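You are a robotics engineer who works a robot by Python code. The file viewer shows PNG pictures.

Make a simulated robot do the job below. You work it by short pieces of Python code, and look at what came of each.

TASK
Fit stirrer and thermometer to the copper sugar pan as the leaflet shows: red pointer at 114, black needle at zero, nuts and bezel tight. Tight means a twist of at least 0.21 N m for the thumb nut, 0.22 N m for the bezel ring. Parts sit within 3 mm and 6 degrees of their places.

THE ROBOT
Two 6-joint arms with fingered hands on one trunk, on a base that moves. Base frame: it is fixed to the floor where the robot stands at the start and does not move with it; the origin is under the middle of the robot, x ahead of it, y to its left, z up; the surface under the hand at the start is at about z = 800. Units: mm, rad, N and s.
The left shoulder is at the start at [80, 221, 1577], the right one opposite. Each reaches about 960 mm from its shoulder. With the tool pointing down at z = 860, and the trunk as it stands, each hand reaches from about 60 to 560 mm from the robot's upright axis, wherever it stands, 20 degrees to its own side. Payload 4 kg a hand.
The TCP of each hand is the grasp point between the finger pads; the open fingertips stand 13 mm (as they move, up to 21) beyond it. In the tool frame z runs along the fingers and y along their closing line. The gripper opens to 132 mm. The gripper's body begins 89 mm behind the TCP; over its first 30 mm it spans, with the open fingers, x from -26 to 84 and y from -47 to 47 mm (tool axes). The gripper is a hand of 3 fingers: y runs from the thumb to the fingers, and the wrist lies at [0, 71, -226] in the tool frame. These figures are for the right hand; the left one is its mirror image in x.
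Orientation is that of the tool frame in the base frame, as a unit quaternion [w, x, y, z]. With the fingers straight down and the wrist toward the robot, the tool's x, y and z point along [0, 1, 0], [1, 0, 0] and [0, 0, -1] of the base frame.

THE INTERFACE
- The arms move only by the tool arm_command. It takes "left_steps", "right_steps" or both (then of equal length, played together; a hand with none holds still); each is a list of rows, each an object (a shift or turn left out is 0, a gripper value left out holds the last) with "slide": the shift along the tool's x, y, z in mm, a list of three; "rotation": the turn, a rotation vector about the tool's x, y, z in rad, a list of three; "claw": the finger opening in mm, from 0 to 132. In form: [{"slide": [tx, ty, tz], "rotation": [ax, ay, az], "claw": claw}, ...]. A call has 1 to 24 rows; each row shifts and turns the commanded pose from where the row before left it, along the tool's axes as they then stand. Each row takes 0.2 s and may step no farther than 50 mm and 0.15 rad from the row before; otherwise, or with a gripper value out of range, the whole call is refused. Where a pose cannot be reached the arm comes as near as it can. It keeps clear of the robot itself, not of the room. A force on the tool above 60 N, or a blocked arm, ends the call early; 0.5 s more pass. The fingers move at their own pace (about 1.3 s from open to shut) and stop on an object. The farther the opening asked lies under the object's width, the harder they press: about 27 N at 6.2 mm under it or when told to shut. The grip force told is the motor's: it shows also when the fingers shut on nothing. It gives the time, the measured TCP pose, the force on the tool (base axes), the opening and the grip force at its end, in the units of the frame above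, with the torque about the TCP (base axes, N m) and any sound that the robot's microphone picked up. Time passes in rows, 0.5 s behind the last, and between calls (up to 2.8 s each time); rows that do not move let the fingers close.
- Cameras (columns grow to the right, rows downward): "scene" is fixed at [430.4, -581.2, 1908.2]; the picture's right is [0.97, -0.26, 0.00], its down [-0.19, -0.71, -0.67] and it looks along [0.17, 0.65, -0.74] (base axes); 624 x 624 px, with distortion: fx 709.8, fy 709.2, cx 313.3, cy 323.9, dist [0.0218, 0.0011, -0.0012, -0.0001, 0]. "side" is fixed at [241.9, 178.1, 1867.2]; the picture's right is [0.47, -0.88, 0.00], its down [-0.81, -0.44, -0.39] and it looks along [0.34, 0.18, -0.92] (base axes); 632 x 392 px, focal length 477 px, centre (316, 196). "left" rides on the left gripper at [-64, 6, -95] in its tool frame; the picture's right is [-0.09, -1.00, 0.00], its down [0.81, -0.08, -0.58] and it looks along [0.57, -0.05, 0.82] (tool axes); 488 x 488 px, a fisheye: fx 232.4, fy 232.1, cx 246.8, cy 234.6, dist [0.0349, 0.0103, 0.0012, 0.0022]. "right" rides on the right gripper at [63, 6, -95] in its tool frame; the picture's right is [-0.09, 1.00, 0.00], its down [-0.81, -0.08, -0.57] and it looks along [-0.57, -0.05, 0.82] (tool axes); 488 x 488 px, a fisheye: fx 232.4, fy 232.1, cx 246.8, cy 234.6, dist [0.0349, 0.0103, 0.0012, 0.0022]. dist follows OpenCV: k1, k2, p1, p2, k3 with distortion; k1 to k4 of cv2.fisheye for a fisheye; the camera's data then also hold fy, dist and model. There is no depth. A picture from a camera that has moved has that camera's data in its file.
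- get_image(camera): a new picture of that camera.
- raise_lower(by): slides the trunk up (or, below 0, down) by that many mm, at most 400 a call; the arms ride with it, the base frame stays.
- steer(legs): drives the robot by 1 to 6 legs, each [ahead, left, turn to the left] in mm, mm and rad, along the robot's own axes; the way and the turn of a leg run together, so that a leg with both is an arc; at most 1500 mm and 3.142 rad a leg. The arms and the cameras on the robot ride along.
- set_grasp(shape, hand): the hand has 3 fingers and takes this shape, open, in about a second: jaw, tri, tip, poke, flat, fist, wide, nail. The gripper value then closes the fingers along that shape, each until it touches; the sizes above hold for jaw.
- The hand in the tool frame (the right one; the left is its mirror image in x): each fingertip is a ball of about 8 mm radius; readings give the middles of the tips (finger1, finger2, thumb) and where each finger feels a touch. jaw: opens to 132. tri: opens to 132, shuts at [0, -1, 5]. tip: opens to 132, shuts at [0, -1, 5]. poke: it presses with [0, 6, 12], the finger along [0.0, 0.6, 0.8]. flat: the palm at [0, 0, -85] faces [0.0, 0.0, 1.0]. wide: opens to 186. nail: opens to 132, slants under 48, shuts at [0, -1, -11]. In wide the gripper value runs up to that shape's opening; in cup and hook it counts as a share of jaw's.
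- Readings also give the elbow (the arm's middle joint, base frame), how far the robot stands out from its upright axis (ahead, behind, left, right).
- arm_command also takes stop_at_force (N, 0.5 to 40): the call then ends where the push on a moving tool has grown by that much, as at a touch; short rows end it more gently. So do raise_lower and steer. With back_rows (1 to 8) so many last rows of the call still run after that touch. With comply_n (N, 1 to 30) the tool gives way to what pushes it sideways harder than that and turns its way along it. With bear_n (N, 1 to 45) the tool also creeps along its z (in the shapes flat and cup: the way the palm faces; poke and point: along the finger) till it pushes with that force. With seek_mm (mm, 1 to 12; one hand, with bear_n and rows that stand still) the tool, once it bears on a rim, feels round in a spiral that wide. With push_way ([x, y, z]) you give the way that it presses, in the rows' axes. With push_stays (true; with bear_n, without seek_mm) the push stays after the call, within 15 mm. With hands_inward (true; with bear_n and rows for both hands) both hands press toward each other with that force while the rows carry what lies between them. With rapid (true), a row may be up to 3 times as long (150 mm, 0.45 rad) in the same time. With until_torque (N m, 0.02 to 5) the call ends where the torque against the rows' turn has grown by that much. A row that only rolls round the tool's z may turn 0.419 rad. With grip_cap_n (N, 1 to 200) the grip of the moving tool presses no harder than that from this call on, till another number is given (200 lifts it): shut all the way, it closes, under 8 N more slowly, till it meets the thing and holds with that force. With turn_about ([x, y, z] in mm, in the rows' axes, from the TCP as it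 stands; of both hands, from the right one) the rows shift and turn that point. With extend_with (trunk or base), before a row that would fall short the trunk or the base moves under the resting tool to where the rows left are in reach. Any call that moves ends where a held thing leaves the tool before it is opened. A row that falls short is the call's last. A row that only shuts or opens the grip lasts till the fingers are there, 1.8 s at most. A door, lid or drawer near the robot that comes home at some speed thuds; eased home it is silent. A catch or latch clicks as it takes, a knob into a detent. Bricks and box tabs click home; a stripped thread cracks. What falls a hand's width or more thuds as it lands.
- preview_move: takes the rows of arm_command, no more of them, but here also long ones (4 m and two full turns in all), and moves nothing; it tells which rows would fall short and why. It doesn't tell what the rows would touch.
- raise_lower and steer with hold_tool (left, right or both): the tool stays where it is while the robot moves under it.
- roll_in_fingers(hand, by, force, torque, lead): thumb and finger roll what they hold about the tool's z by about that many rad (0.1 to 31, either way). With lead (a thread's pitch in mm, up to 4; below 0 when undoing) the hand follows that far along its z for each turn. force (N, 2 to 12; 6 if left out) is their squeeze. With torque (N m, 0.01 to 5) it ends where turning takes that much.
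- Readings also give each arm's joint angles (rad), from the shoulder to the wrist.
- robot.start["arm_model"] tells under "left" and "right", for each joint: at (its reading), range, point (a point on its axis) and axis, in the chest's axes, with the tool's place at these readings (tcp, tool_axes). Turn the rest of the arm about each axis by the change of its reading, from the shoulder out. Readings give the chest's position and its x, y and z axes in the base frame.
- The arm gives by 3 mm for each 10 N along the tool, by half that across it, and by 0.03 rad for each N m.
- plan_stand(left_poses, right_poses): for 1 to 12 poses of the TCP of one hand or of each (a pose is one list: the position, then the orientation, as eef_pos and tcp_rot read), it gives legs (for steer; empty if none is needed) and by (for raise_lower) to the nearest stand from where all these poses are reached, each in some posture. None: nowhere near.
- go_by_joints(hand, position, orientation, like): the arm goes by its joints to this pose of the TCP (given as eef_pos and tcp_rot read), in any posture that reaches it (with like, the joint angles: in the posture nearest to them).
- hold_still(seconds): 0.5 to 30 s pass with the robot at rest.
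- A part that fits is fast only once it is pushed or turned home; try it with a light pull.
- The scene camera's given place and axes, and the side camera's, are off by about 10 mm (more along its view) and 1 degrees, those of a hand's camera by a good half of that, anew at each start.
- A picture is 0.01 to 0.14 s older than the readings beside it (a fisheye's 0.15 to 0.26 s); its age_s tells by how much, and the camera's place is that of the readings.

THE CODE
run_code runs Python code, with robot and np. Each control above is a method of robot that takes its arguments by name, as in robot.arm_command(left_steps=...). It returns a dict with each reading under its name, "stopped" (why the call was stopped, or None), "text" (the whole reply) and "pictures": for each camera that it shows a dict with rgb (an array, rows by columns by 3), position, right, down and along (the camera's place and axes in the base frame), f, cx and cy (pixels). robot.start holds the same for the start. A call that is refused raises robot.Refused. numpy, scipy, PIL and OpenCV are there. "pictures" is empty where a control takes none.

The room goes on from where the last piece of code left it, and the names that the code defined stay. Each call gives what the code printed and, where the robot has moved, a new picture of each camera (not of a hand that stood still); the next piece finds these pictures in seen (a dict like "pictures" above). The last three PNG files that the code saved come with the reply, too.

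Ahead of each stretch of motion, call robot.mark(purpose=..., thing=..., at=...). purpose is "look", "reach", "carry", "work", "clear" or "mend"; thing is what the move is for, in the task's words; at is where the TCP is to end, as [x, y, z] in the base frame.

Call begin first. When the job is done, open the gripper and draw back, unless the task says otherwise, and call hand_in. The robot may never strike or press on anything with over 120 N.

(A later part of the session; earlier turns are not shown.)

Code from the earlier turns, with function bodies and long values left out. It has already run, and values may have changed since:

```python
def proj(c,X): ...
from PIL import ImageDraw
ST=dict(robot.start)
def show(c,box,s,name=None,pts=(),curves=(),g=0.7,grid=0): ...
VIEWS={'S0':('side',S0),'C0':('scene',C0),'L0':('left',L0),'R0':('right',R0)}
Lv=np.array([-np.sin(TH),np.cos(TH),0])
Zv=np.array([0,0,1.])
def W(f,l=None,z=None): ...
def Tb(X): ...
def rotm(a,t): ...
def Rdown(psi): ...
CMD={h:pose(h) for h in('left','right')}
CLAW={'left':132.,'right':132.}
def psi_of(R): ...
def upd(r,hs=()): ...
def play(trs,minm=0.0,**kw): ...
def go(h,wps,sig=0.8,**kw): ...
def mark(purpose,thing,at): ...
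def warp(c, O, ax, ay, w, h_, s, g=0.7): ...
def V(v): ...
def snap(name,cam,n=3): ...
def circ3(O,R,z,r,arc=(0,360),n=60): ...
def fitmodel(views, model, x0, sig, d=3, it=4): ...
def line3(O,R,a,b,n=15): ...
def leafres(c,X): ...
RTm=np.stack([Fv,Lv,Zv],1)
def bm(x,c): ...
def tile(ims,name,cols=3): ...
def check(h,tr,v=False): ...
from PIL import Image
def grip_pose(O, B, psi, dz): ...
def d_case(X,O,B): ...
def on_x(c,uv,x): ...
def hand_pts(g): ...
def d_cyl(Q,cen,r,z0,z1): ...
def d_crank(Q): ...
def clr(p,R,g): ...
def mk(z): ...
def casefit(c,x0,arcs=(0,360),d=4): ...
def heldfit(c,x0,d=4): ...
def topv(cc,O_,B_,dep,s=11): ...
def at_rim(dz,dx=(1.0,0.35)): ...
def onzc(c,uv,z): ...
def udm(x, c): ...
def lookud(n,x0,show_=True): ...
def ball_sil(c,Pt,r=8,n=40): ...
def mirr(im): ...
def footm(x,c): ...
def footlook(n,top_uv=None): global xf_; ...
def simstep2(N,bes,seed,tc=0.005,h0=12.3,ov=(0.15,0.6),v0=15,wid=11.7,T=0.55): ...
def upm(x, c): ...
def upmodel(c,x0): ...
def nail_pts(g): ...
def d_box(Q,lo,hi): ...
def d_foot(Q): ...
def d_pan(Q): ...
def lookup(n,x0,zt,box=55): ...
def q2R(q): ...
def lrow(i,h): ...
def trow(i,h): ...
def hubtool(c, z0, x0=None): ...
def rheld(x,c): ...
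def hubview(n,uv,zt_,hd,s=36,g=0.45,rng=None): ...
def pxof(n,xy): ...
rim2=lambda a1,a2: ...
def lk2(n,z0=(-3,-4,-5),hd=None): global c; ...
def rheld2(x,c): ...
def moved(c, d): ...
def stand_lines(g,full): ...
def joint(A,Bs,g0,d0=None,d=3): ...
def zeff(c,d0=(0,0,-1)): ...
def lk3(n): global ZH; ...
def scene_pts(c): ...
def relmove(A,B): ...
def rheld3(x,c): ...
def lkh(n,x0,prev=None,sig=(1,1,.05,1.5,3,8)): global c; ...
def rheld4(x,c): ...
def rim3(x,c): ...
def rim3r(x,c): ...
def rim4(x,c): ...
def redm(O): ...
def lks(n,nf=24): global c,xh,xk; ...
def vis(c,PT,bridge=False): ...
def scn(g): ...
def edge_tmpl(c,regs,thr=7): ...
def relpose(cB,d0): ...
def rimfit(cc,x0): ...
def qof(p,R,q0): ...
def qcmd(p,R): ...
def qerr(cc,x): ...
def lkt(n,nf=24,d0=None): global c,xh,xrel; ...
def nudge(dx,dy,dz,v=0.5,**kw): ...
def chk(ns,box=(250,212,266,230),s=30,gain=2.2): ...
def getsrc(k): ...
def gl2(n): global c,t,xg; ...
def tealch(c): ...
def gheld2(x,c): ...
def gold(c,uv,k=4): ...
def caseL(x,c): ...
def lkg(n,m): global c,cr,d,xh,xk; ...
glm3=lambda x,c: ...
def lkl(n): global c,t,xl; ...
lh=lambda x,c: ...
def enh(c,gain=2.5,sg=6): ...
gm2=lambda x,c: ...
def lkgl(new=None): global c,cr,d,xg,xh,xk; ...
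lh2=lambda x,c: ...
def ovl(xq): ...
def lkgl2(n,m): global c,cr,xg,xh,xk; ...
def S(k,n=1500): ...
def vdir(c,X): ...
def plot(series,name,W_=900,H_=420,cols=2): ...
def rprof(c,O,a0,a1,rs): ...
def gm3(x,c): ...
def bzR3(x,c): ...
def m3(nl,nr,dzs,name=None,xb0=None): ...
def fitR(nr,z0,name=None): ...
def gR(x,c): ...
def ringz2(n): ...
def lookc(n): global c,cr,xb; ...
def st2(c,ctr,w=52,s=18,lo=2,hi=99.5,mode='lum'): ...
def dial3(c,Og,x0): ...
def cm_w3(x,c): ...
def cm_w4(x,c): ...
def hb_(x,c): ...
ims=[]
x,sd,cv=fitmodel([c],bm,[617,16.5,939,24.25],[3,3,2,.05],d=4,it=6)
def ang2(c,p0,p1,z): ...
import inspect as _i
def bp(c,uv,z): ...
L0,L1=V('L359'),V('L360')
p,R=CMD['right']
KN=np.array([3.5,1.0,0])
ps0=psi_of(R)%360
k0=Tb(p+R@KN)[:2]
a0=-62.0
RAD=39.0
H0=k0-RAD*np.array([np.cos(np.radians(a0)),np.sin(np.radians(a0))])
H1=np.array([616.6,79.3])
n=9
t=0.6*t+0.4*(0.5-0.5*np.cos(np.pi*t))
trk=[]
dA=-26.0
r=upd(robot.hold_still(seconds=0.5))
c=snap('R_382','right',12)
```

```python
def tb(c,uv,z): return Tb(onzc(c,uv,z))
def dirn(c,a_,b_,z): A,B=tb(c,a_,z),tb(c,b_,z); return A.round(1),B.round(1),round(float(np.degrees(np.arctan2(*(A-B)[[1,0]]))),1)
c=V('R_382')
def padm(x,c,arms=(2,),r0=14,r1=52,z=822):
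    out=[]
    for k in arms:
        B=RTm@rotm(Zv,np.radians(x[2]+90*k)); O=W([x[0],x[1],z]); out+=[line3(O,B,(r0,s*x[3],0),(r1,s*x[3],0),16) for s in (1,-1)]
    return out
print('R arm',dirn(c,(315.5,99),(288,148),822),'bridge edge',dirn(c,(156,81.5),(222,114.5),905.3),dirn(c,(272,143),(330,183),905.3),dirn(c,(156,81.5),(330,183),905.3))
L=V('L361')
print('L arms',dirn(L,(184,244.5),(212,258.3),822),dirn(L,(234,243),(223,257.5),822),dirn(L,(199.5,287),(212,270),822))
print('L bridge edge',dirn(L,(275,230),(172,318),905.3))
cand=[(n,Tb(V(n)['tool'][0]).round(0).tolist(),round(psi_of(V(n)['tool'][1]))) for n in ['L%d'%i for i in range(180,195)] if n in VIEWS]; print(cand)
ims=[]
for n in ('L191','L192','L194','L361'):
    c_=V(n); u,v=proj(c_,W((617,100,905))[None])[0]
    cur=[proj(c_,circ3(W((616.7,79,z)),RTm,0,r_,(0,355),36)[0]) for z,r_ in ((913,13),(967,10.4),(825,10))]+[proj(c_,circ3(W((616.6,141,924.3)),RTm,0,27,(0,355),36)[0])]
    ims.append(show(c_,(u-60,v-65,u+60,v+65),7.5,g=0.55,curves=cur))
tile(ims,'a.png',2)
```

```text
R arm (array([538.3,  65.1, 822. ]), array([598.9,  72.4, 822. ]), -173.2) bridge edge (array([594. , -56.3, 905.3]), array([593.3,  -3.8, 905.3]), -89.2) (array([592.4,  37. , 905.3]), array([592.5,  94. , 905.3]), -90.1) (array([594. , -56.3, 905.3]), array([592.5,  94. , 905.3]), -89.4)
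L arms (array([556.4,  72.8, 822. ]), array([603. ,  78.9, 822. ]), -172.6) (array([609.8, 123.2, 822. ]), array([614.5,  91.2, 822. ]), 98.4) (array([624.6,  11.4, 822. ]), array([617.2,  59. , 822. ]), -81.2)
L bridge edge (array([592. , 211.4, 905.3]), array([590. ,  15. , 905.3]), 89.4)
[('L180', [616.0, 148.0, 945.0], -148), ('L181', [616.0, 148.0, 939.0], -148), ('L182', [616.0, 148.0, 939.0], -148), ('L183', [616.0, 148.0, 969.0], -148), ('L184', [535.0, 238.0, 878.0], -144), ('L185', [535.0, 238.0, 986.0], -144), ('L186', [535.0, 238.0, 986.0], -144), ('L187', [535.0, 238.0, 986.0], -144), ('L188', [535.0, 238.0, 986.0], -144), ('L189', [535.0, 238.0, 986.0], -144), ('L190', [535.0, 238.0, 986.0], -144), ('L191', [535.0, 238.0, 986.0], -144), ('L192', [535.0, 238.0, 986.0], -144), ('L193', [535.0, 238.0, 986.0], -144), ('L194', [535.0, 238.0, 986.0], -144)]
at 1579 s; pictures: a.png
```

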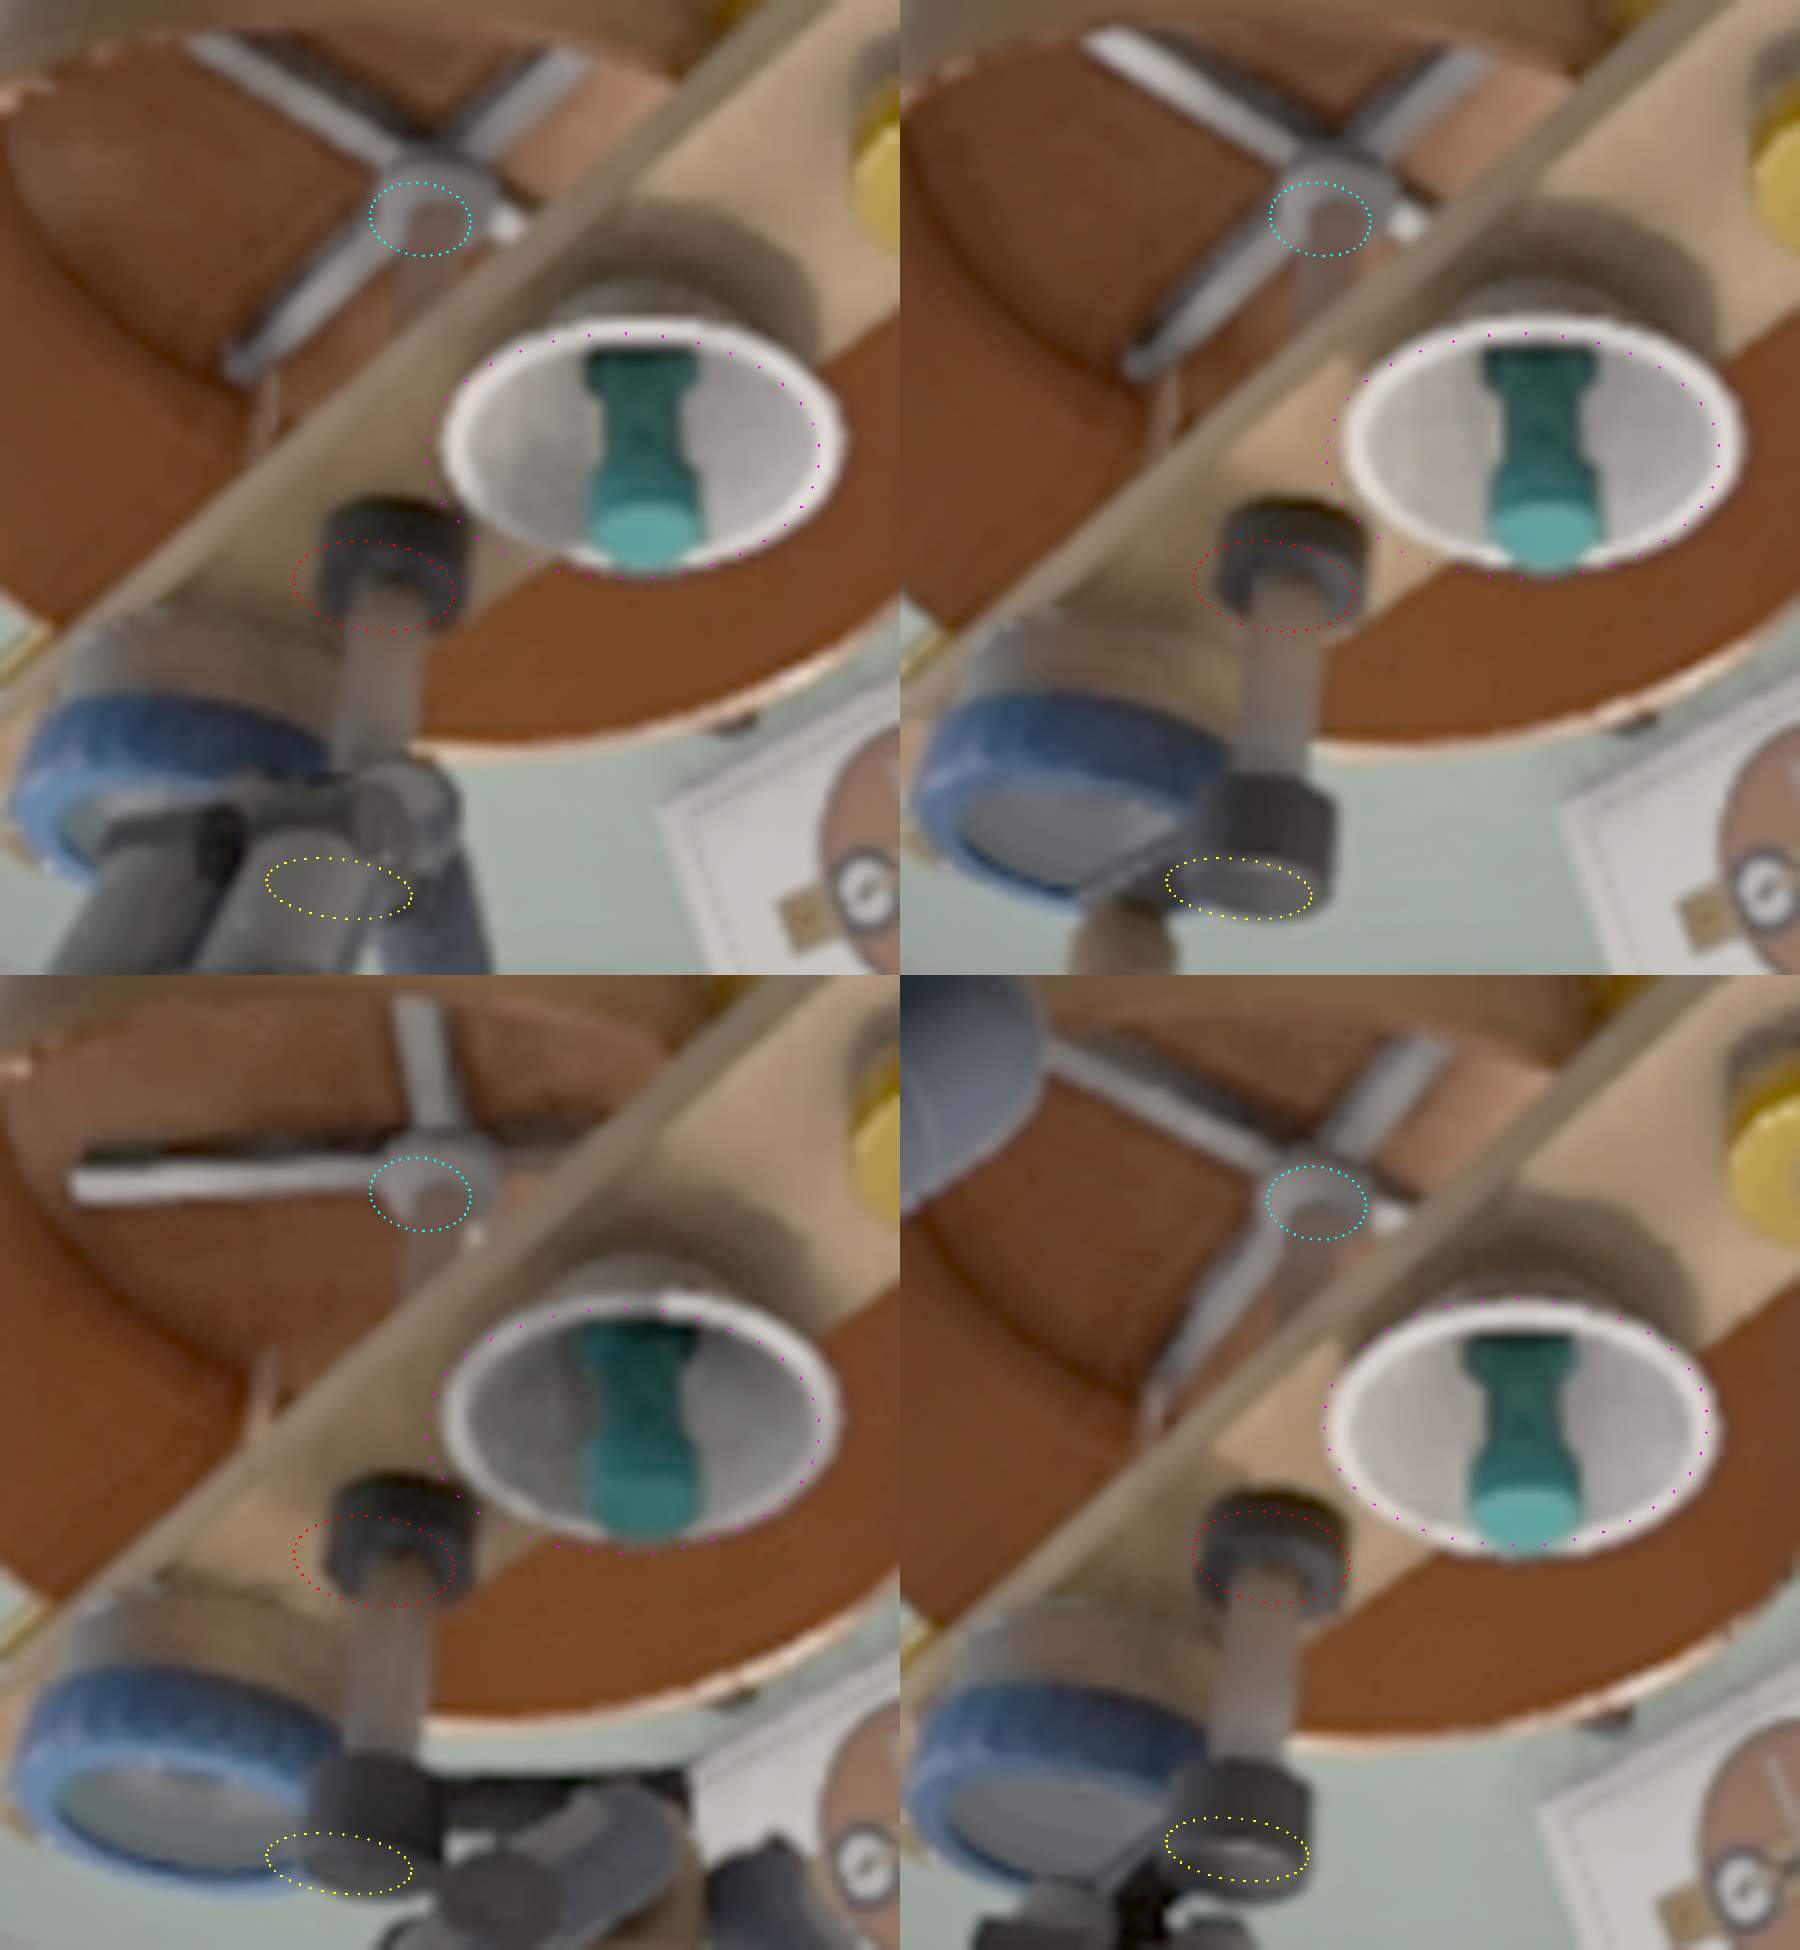

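```python
p,R=CMD['right']; H=W([616.6,79.3,0]); H[2]=p[2]; trk=[]
for u in (0.3,0.65,0.9,1.0):
    Q=rotm(Zv,np.radians(-7.0*u)); trk.append((H+Q@(p-H)+W(0.4,0.3,-0.6)*u,Q@R,0))
print([round(float(check('right',[w])),2) for w in trk])
mark('mend','crank',trk[-1][0])
r=play({'right':trk+[trk[-1]]*2},stop_at_force=5); print(r['stopped'],r.get('right_touch'),Tb(r['right_mean force']).round(2))
c=snap('R_383','right',12); cl=snap('L362','left',12)
def padfit(c,x0,arms,z=822,r0=16,r1=55):
    m=lambda x,c:padm(x,c,arms,r0,r1,z); x,sd,cv=fitmodel([c],m,x0,[3,3,6,.5],d=3,it=6); return x,sd,cv
x,sd,cv=padfit(c,[616,75,1,2.6],(2,),r0=22,r1=70); print(x.round(2),sd.round(2))
def brm(x,c):
    B=RTm@rotm(Zv,np.radians(x[1])); O=W([x[0],79,905.3]); return [line3(O,B,(0,-130,0),(0,-90,0),12),line3(O,B,(0,-35,0),(0,10,0),12)]
xe,sd,cve=fitmodel([c],brm,[593,0.5],[3,3],d=3,it=6); print('bridge edge',xe.round(2))
show(c,(120,50,400,270),5,'b.png',g=0.55,curves=cv[0]+cve[0])
tile([show(V(n),(160,230,300,370),7,grid=10,g=0.55) for n in ('L192','L362')],'a.png',2)
```

```text
[0.18, 0.16, 0.14, 0.13]
right T [619.1  42.7 975.7] psi 120.0 tilt 0.3 d_cmd [ 1.9  1.1 -0.2] 0.4 deg F [ 0.5 -0.4 -1.7] Tq [-0.04 -0.02  0.01] gap 7.1 grip 2.8
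None [[7.7, 7.3, 6.4], [-5.5, 3.6, 5.3], [2.1, -8.8, 5.2]] [-0.1  -0.06 -1.  ]
[615.99  75.91   0.57   3.72] [3.   0.38 0.43 0.11]
bridge edge [590.44   1.08]
at 1580 s; pictures: scene, right, side, b.png, a.png
```

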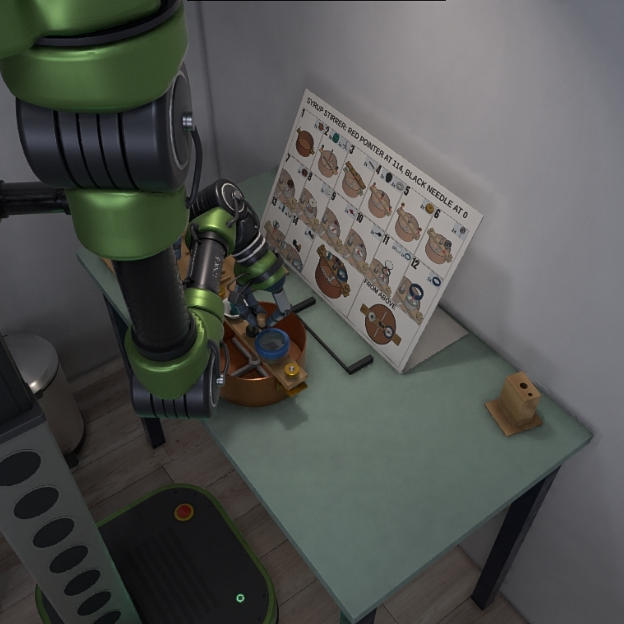

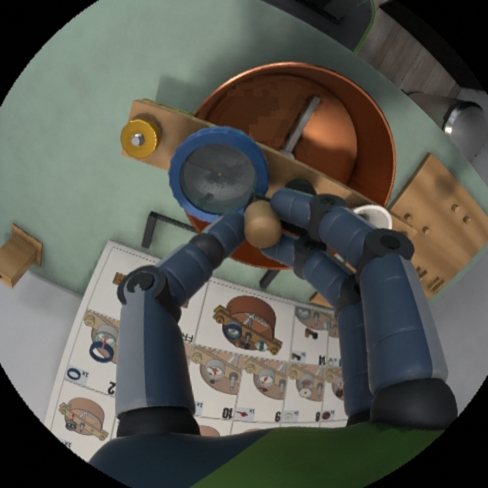

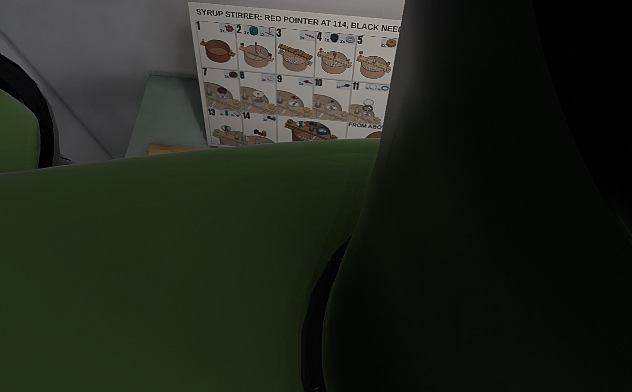

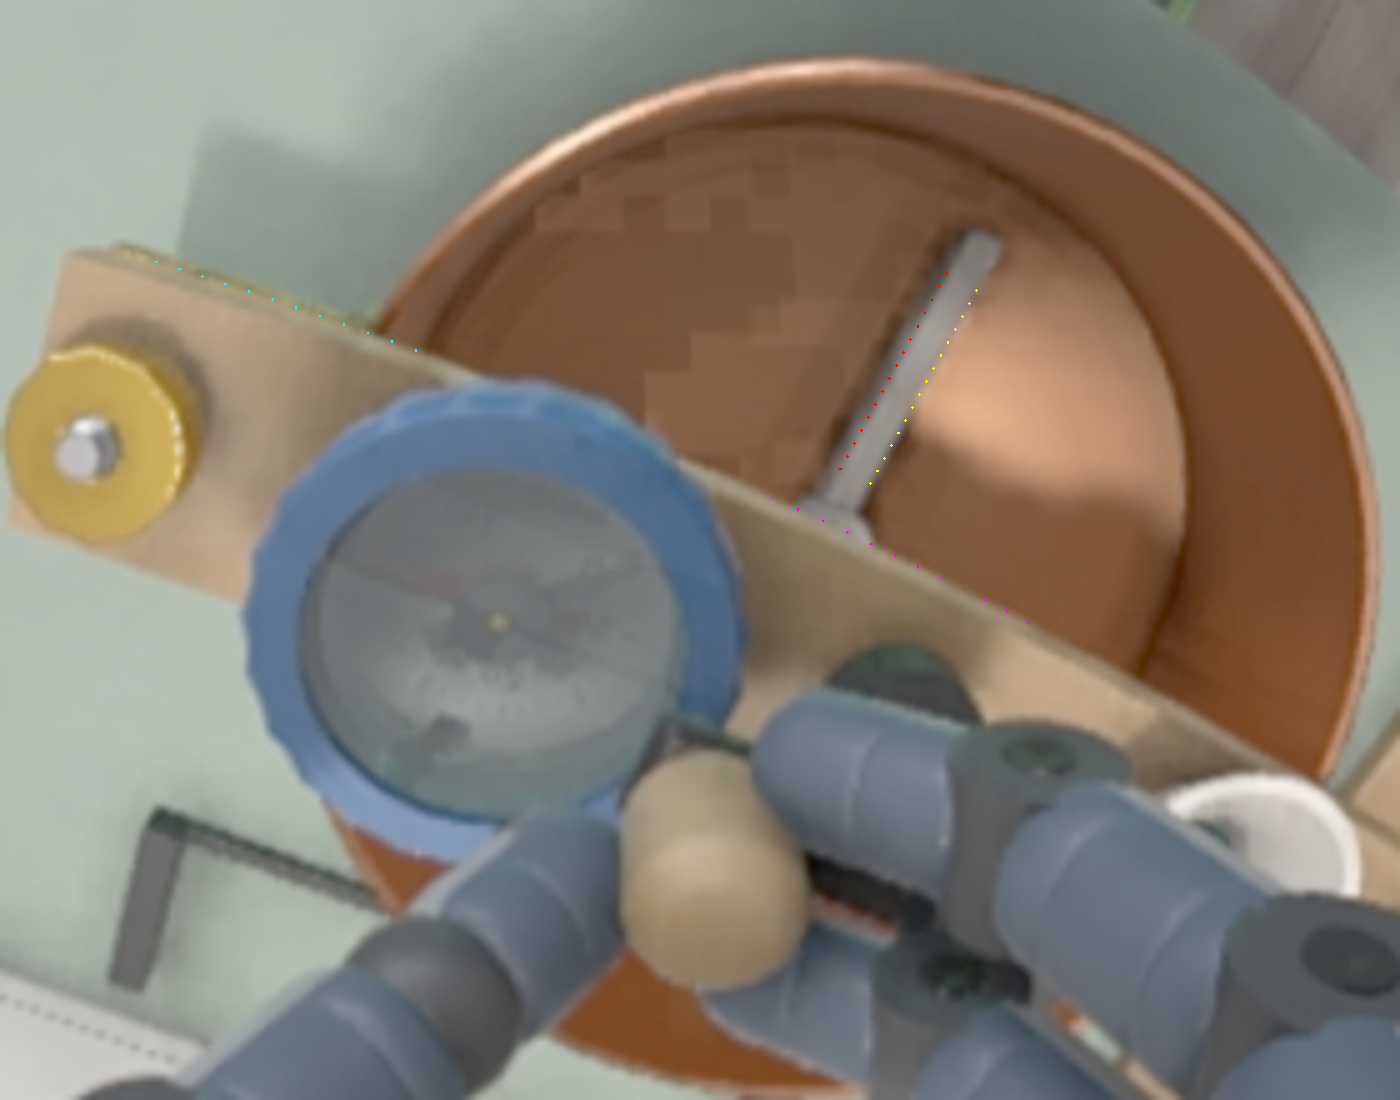

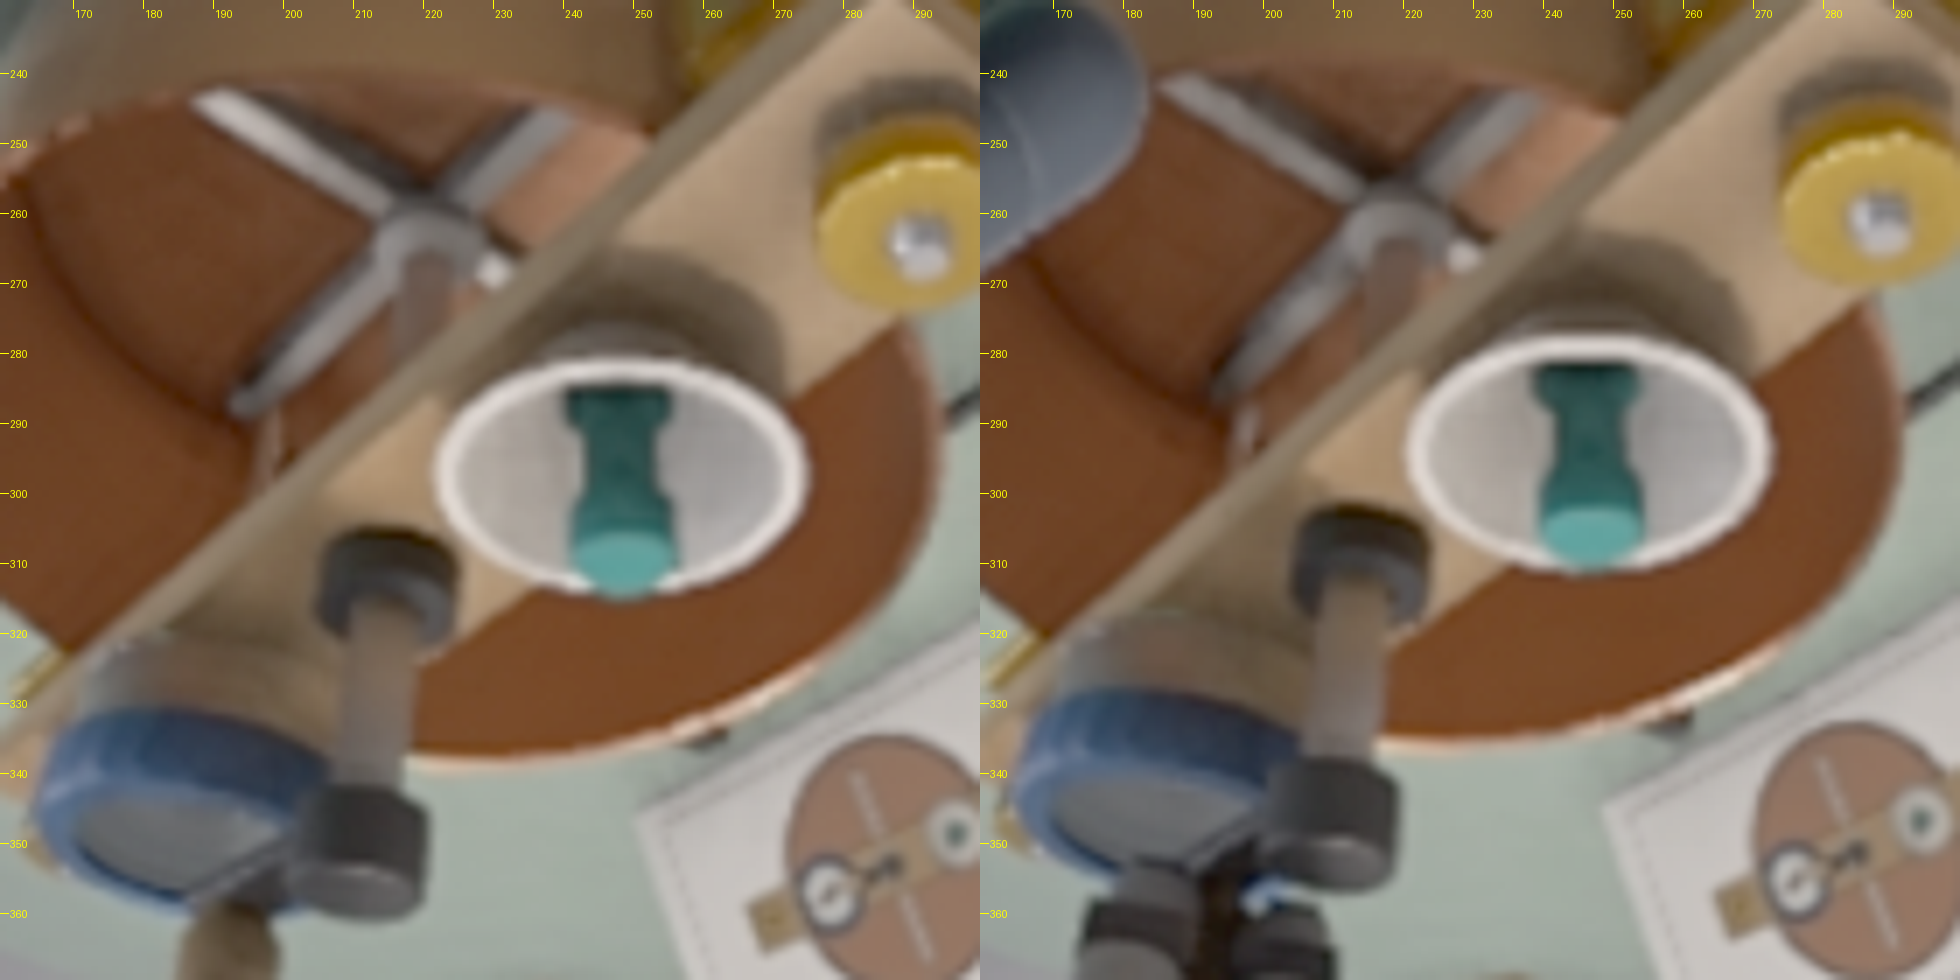

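```python
p,R=CMD['right']
mark('clear','crank',W(640,-110,1040))
r=upd(robot.arm_command(right_steps=[{'claw':17}])); CLAW['right']=17; print(r['right_finger_gap'],r.get('right_touch'),Tb(r['right_wrist_force']).round(1))
q=p+R@np.array([1.5,0.2,0])
r=go('right',[(q+Zv*4,R,3,17),(q+Zv*10,R,5,21),(q+Zv*30,Rdown(126),9,30)],sig=0.4); print(r.get('right_touch'))
c=snap('R_384','right',16); cl=snap('L363','left',16)
x,sd,cv=padfit(c,[616,76,1,3.7],(2,),r0=22,r1=70); print(x.round(2),sd.round(2))
xe,sd,cve=fitmodel([c],brm,[592,0.5],[3,3],d=3,it=6); print('bridge edge',xe.round(2))
show(c,(120,40,400,280),5,'b.png',g=0.55,curves=cv[0]+cve[0])
tile([show(V(n),(160,230,300,380),7,grid=10,g=0.55) for n in ('L192','L363')],'a.png',2)
```

```text
16.1 None [-0.4 -0.2  0.1]
right T [ 616.2   43.5 1006.5] psi 126.2 tilt 0.2 d_cmd [0.4 2.5 0.6] 0.2 deg F [ 0.3 -0.6 -0.5] Tq [-0.01 -0.01  0.02] gap 29.7 grip 0.1
None
[616.    76.11   0.85   3.81] [3.   0.41 0.48 0.12]
bridge edge [591.53   1.66]
at 1583 s; pictures: scene, right, side, b.png, a.png
```

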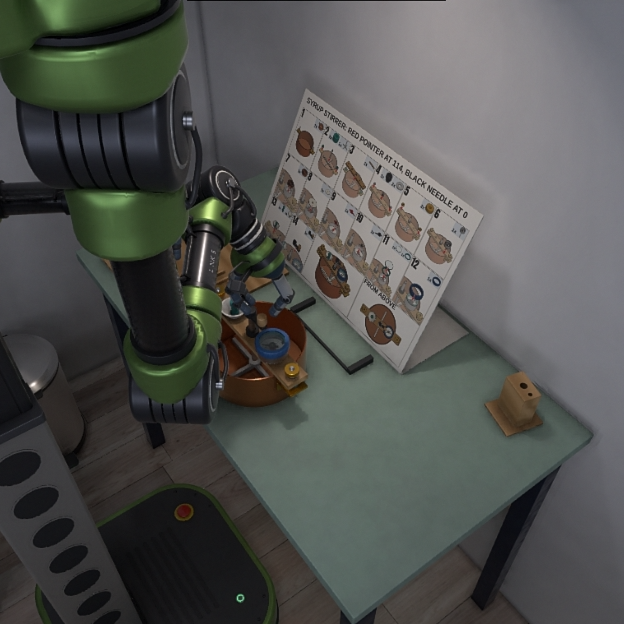

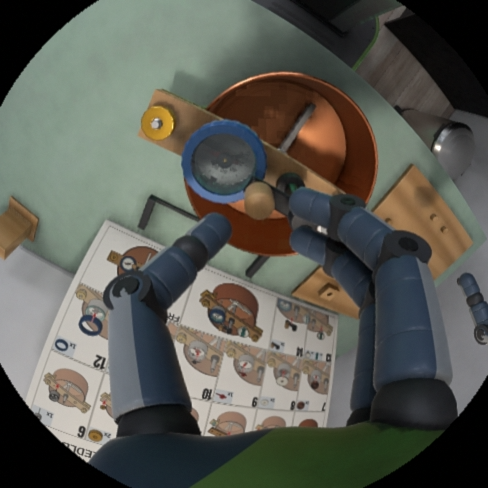

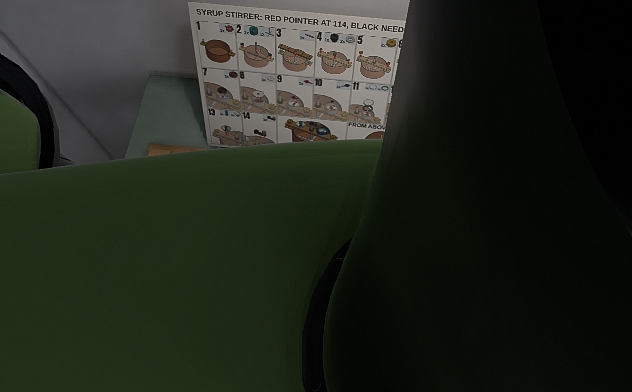

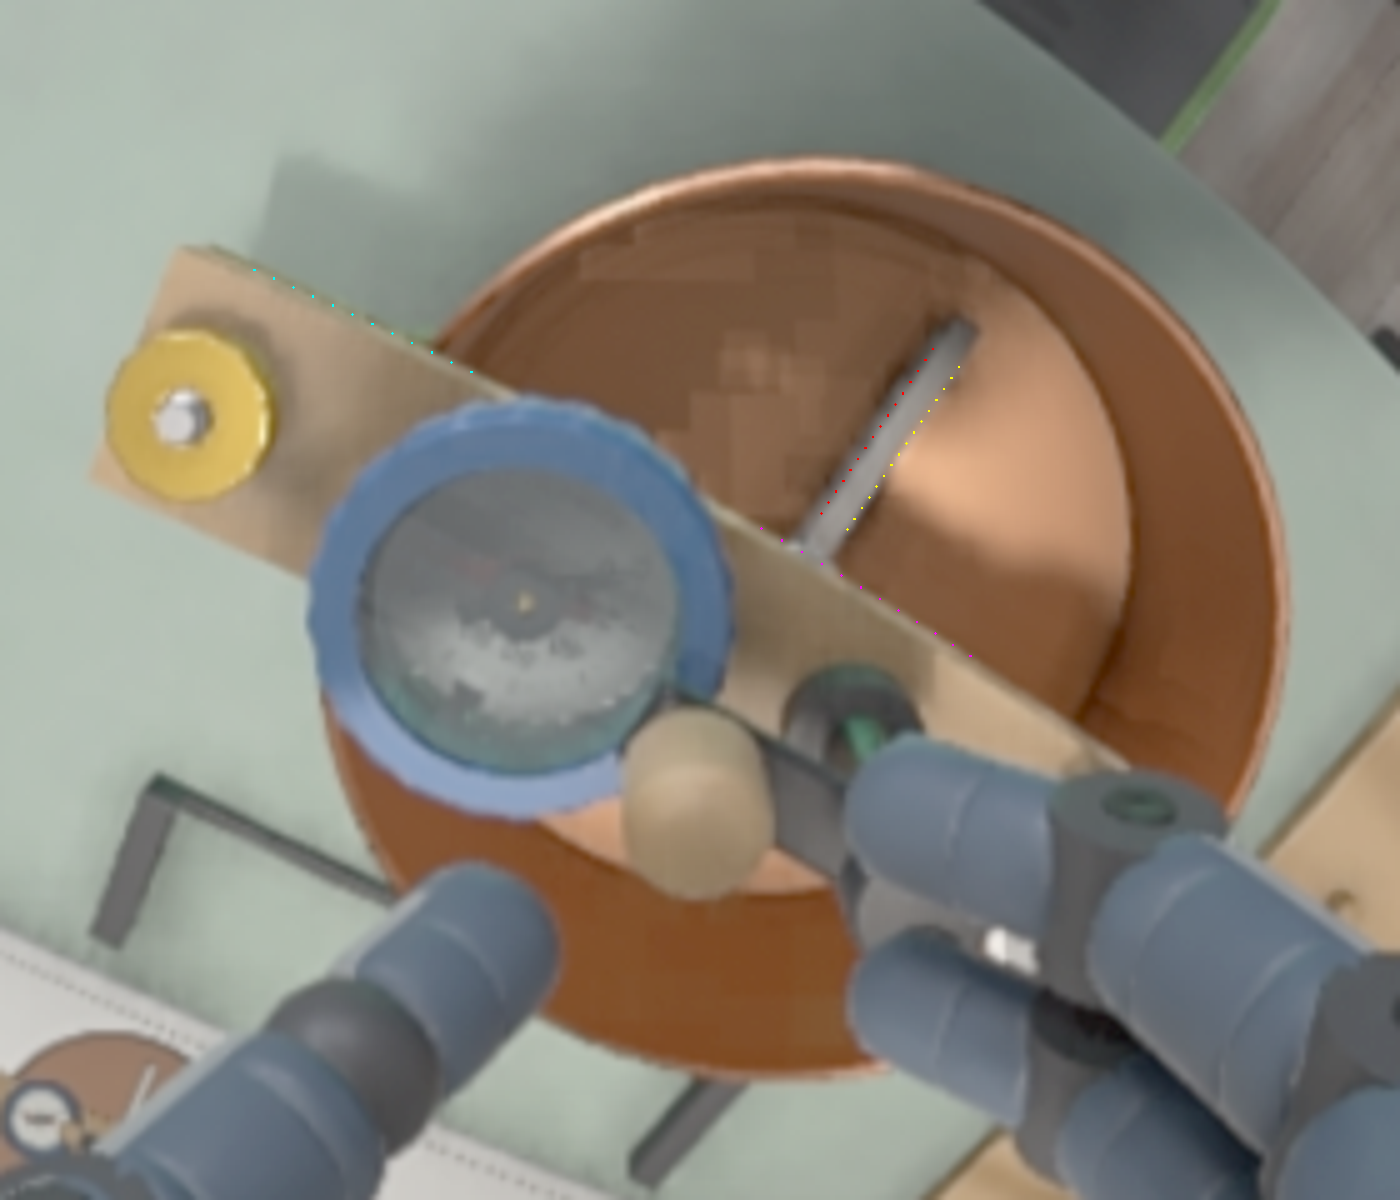

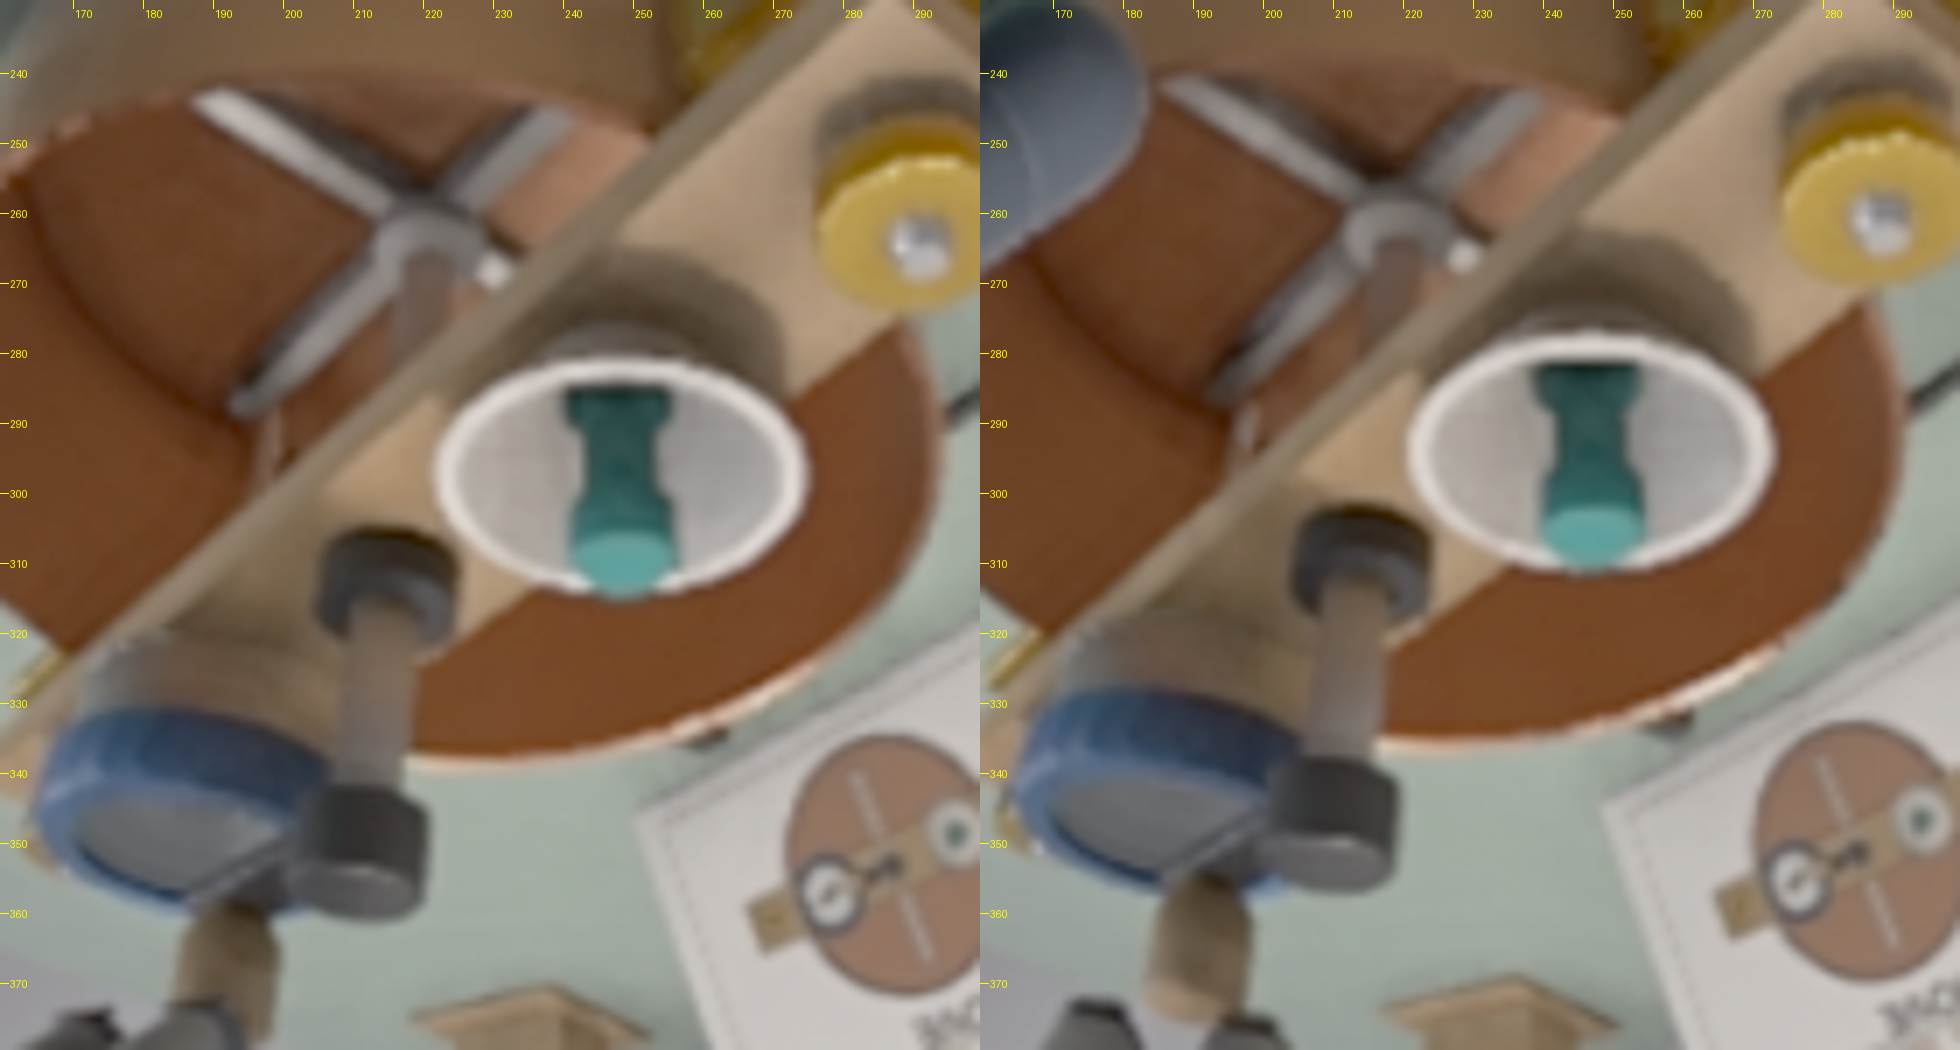

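```python
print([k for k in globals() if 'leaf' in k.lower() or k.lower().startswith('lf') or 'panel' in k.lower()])
ks=[]
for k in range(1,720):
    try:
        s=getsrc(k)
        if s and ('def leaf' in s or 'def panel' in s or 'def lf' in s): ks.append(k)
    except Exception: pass
print(ks)
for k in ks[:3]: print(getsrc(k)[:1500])
```

```text
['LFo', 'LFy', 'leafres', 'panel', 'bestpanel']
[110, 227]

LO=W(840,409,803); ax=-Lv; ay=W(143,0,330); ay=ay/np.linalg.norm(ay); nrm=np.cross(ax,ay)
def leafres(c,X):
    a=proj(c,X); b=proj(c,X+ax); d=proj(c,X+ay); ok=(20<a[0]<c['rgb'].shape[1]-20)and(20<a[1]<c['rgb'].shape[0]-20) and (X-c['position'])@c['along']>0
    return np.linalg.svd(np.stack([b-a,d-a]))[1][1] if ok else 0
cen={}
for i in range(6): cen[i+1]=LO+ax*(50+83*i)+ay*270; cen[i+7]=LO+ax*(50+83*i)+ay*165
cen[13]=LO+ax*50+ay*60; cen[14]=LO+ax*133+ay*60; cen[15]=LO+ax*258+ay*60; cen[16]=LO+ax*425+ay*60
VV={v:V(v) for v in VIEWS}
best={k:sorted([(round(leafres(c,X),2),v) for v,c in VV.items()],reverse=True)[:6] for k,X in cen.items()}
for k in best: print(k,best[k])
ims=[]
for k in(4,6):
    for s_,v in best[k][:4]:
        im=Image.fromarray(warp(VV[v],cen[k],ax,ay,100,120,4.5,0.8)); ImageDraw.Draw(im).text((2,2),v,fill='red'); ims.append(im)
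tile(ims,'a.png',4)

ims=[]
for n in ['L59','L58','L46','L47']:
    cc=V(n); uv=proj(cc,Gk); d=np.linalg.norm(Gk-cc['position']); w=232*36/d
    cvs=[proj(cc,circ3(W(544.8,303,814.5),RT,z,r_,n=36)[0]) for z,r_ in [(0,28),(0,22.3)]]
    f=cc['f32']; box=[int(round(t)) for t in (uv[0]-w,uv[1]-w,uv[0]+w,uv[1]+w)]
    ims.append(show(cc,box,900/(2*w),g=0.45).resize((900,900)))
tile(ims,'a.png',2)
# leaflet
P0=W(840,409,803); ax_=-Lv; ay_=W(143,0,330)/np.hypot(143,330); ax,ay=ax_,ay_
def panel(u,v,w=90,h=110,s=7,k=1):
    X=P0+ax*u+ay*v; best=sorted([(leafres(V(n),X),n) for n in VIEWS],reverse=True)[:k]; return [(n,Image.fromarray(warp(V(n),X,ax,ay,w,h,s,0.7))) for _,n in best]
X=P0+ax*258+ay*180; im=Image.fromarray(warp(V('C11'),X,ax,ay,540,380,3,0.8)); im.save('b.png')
at 1583 s; pictures: none, as the robot has not moved
```

```python
LO_=W(840,409,803); ax=-Lv; ay=W(143,0,330)/np.hypot(143,330)
cen={}
for i in range(6): cen[i+1]=LO_+ax*(50+83*i)+ay*270; cen[i+7]=LO_+ax*(50+83*i)+ay*165
cen[13]=LO_+ax*50+ay*60; cen[14]=LO_+ax*133+ay*60; cen[15]=LO_+ax*258+ay*60; cen[16]=LO_+ax*425+ay*60
VV={v:V(v) for v in VIEWS}
def goodness(c,X):
    s=leafres(c,X)
    if s<=0: return 0,None
    a_=warp(c,X,ax,ay,80,96,0.5,None); white=(a_.min(2)>0.55*np.percentile(a_,97))&(a_.max(2)<1.25*a_.min(2)); blue=(a_[...,2]>a_[...,0]*1.15).mean(); green=(a_[...,1]>a_[...,0]*1.15).mean()
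    return s*(white.mean()>0.3)*(blue<0.09)*(green<0.09)*(np.percentile(a_,80)>50),white.mean()
best={k:sorted([(round(float(goodness(c,X)[0]),2),v) for v,c in VV.items()],reverse=True)[:2] for k,X in cen.items()}
print(best)
def pan_(k,j=0,w=92,h=112,s=5.2):
    v=best[k][j][1]; a_=warp(VV[v],cen[k],ax,ay,w,h,s,None); a_=np.clip(a_/np.percentile(a_,97),0,1)**0.9*255; im=Image.fromarray(a_.astype(np.uint8)); ImageDraw.Draw(im).text((2,2),v,fill='red'); return im
tile([pan_(k) for k in range(1,9)],'a.png',4)
tile([pan_(k) for k in range(9,15)],'b.png',4)
tile([pan_(k,0,170,120,5.5) for k in (15,16)],'c.png',2)
```

```text
{1: [(0.45, 'R92'), (0.43, 'R94')], 7: [(0.73, 'L10'), (0.71, 'L2')], 2: [(0.52, 'R14'), (0.43, 'R_226')], 8: [(0.66, 'L38'), (0.61, 'L363')], 3: [(0.62, 'R93'), (0.62, 'R90')], 9: [(0.84, 'L20'), (0.8, 'L179')], 4: [(0.8, 'L20'), (0.73, 'R85')], 10: [(1.57, 'R10'), (0.85, 'R14')], 5: [(0.57, 'R_a'), (0.57, 'R_378')], 11: [(0.88, 'R93'), (0.84, 'L285')], 6: [(0.69, 'R_382'), (0.66, 'R_384')], 12: [(0.83, 'L30'), (0.79, 'R_352')], 13: [(1.92, 'L24'), (1.92, 'L23')], 14: [(1.14, 'L174'), (1.13, 'L175')], 15: [(0.54, 'R_303'), (0.54, 'R_302')], 16: [(0.82, 'R26'), (0.81, 'R14')]}
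at 1583 s; pictures: a.png, b.png, c.png
```

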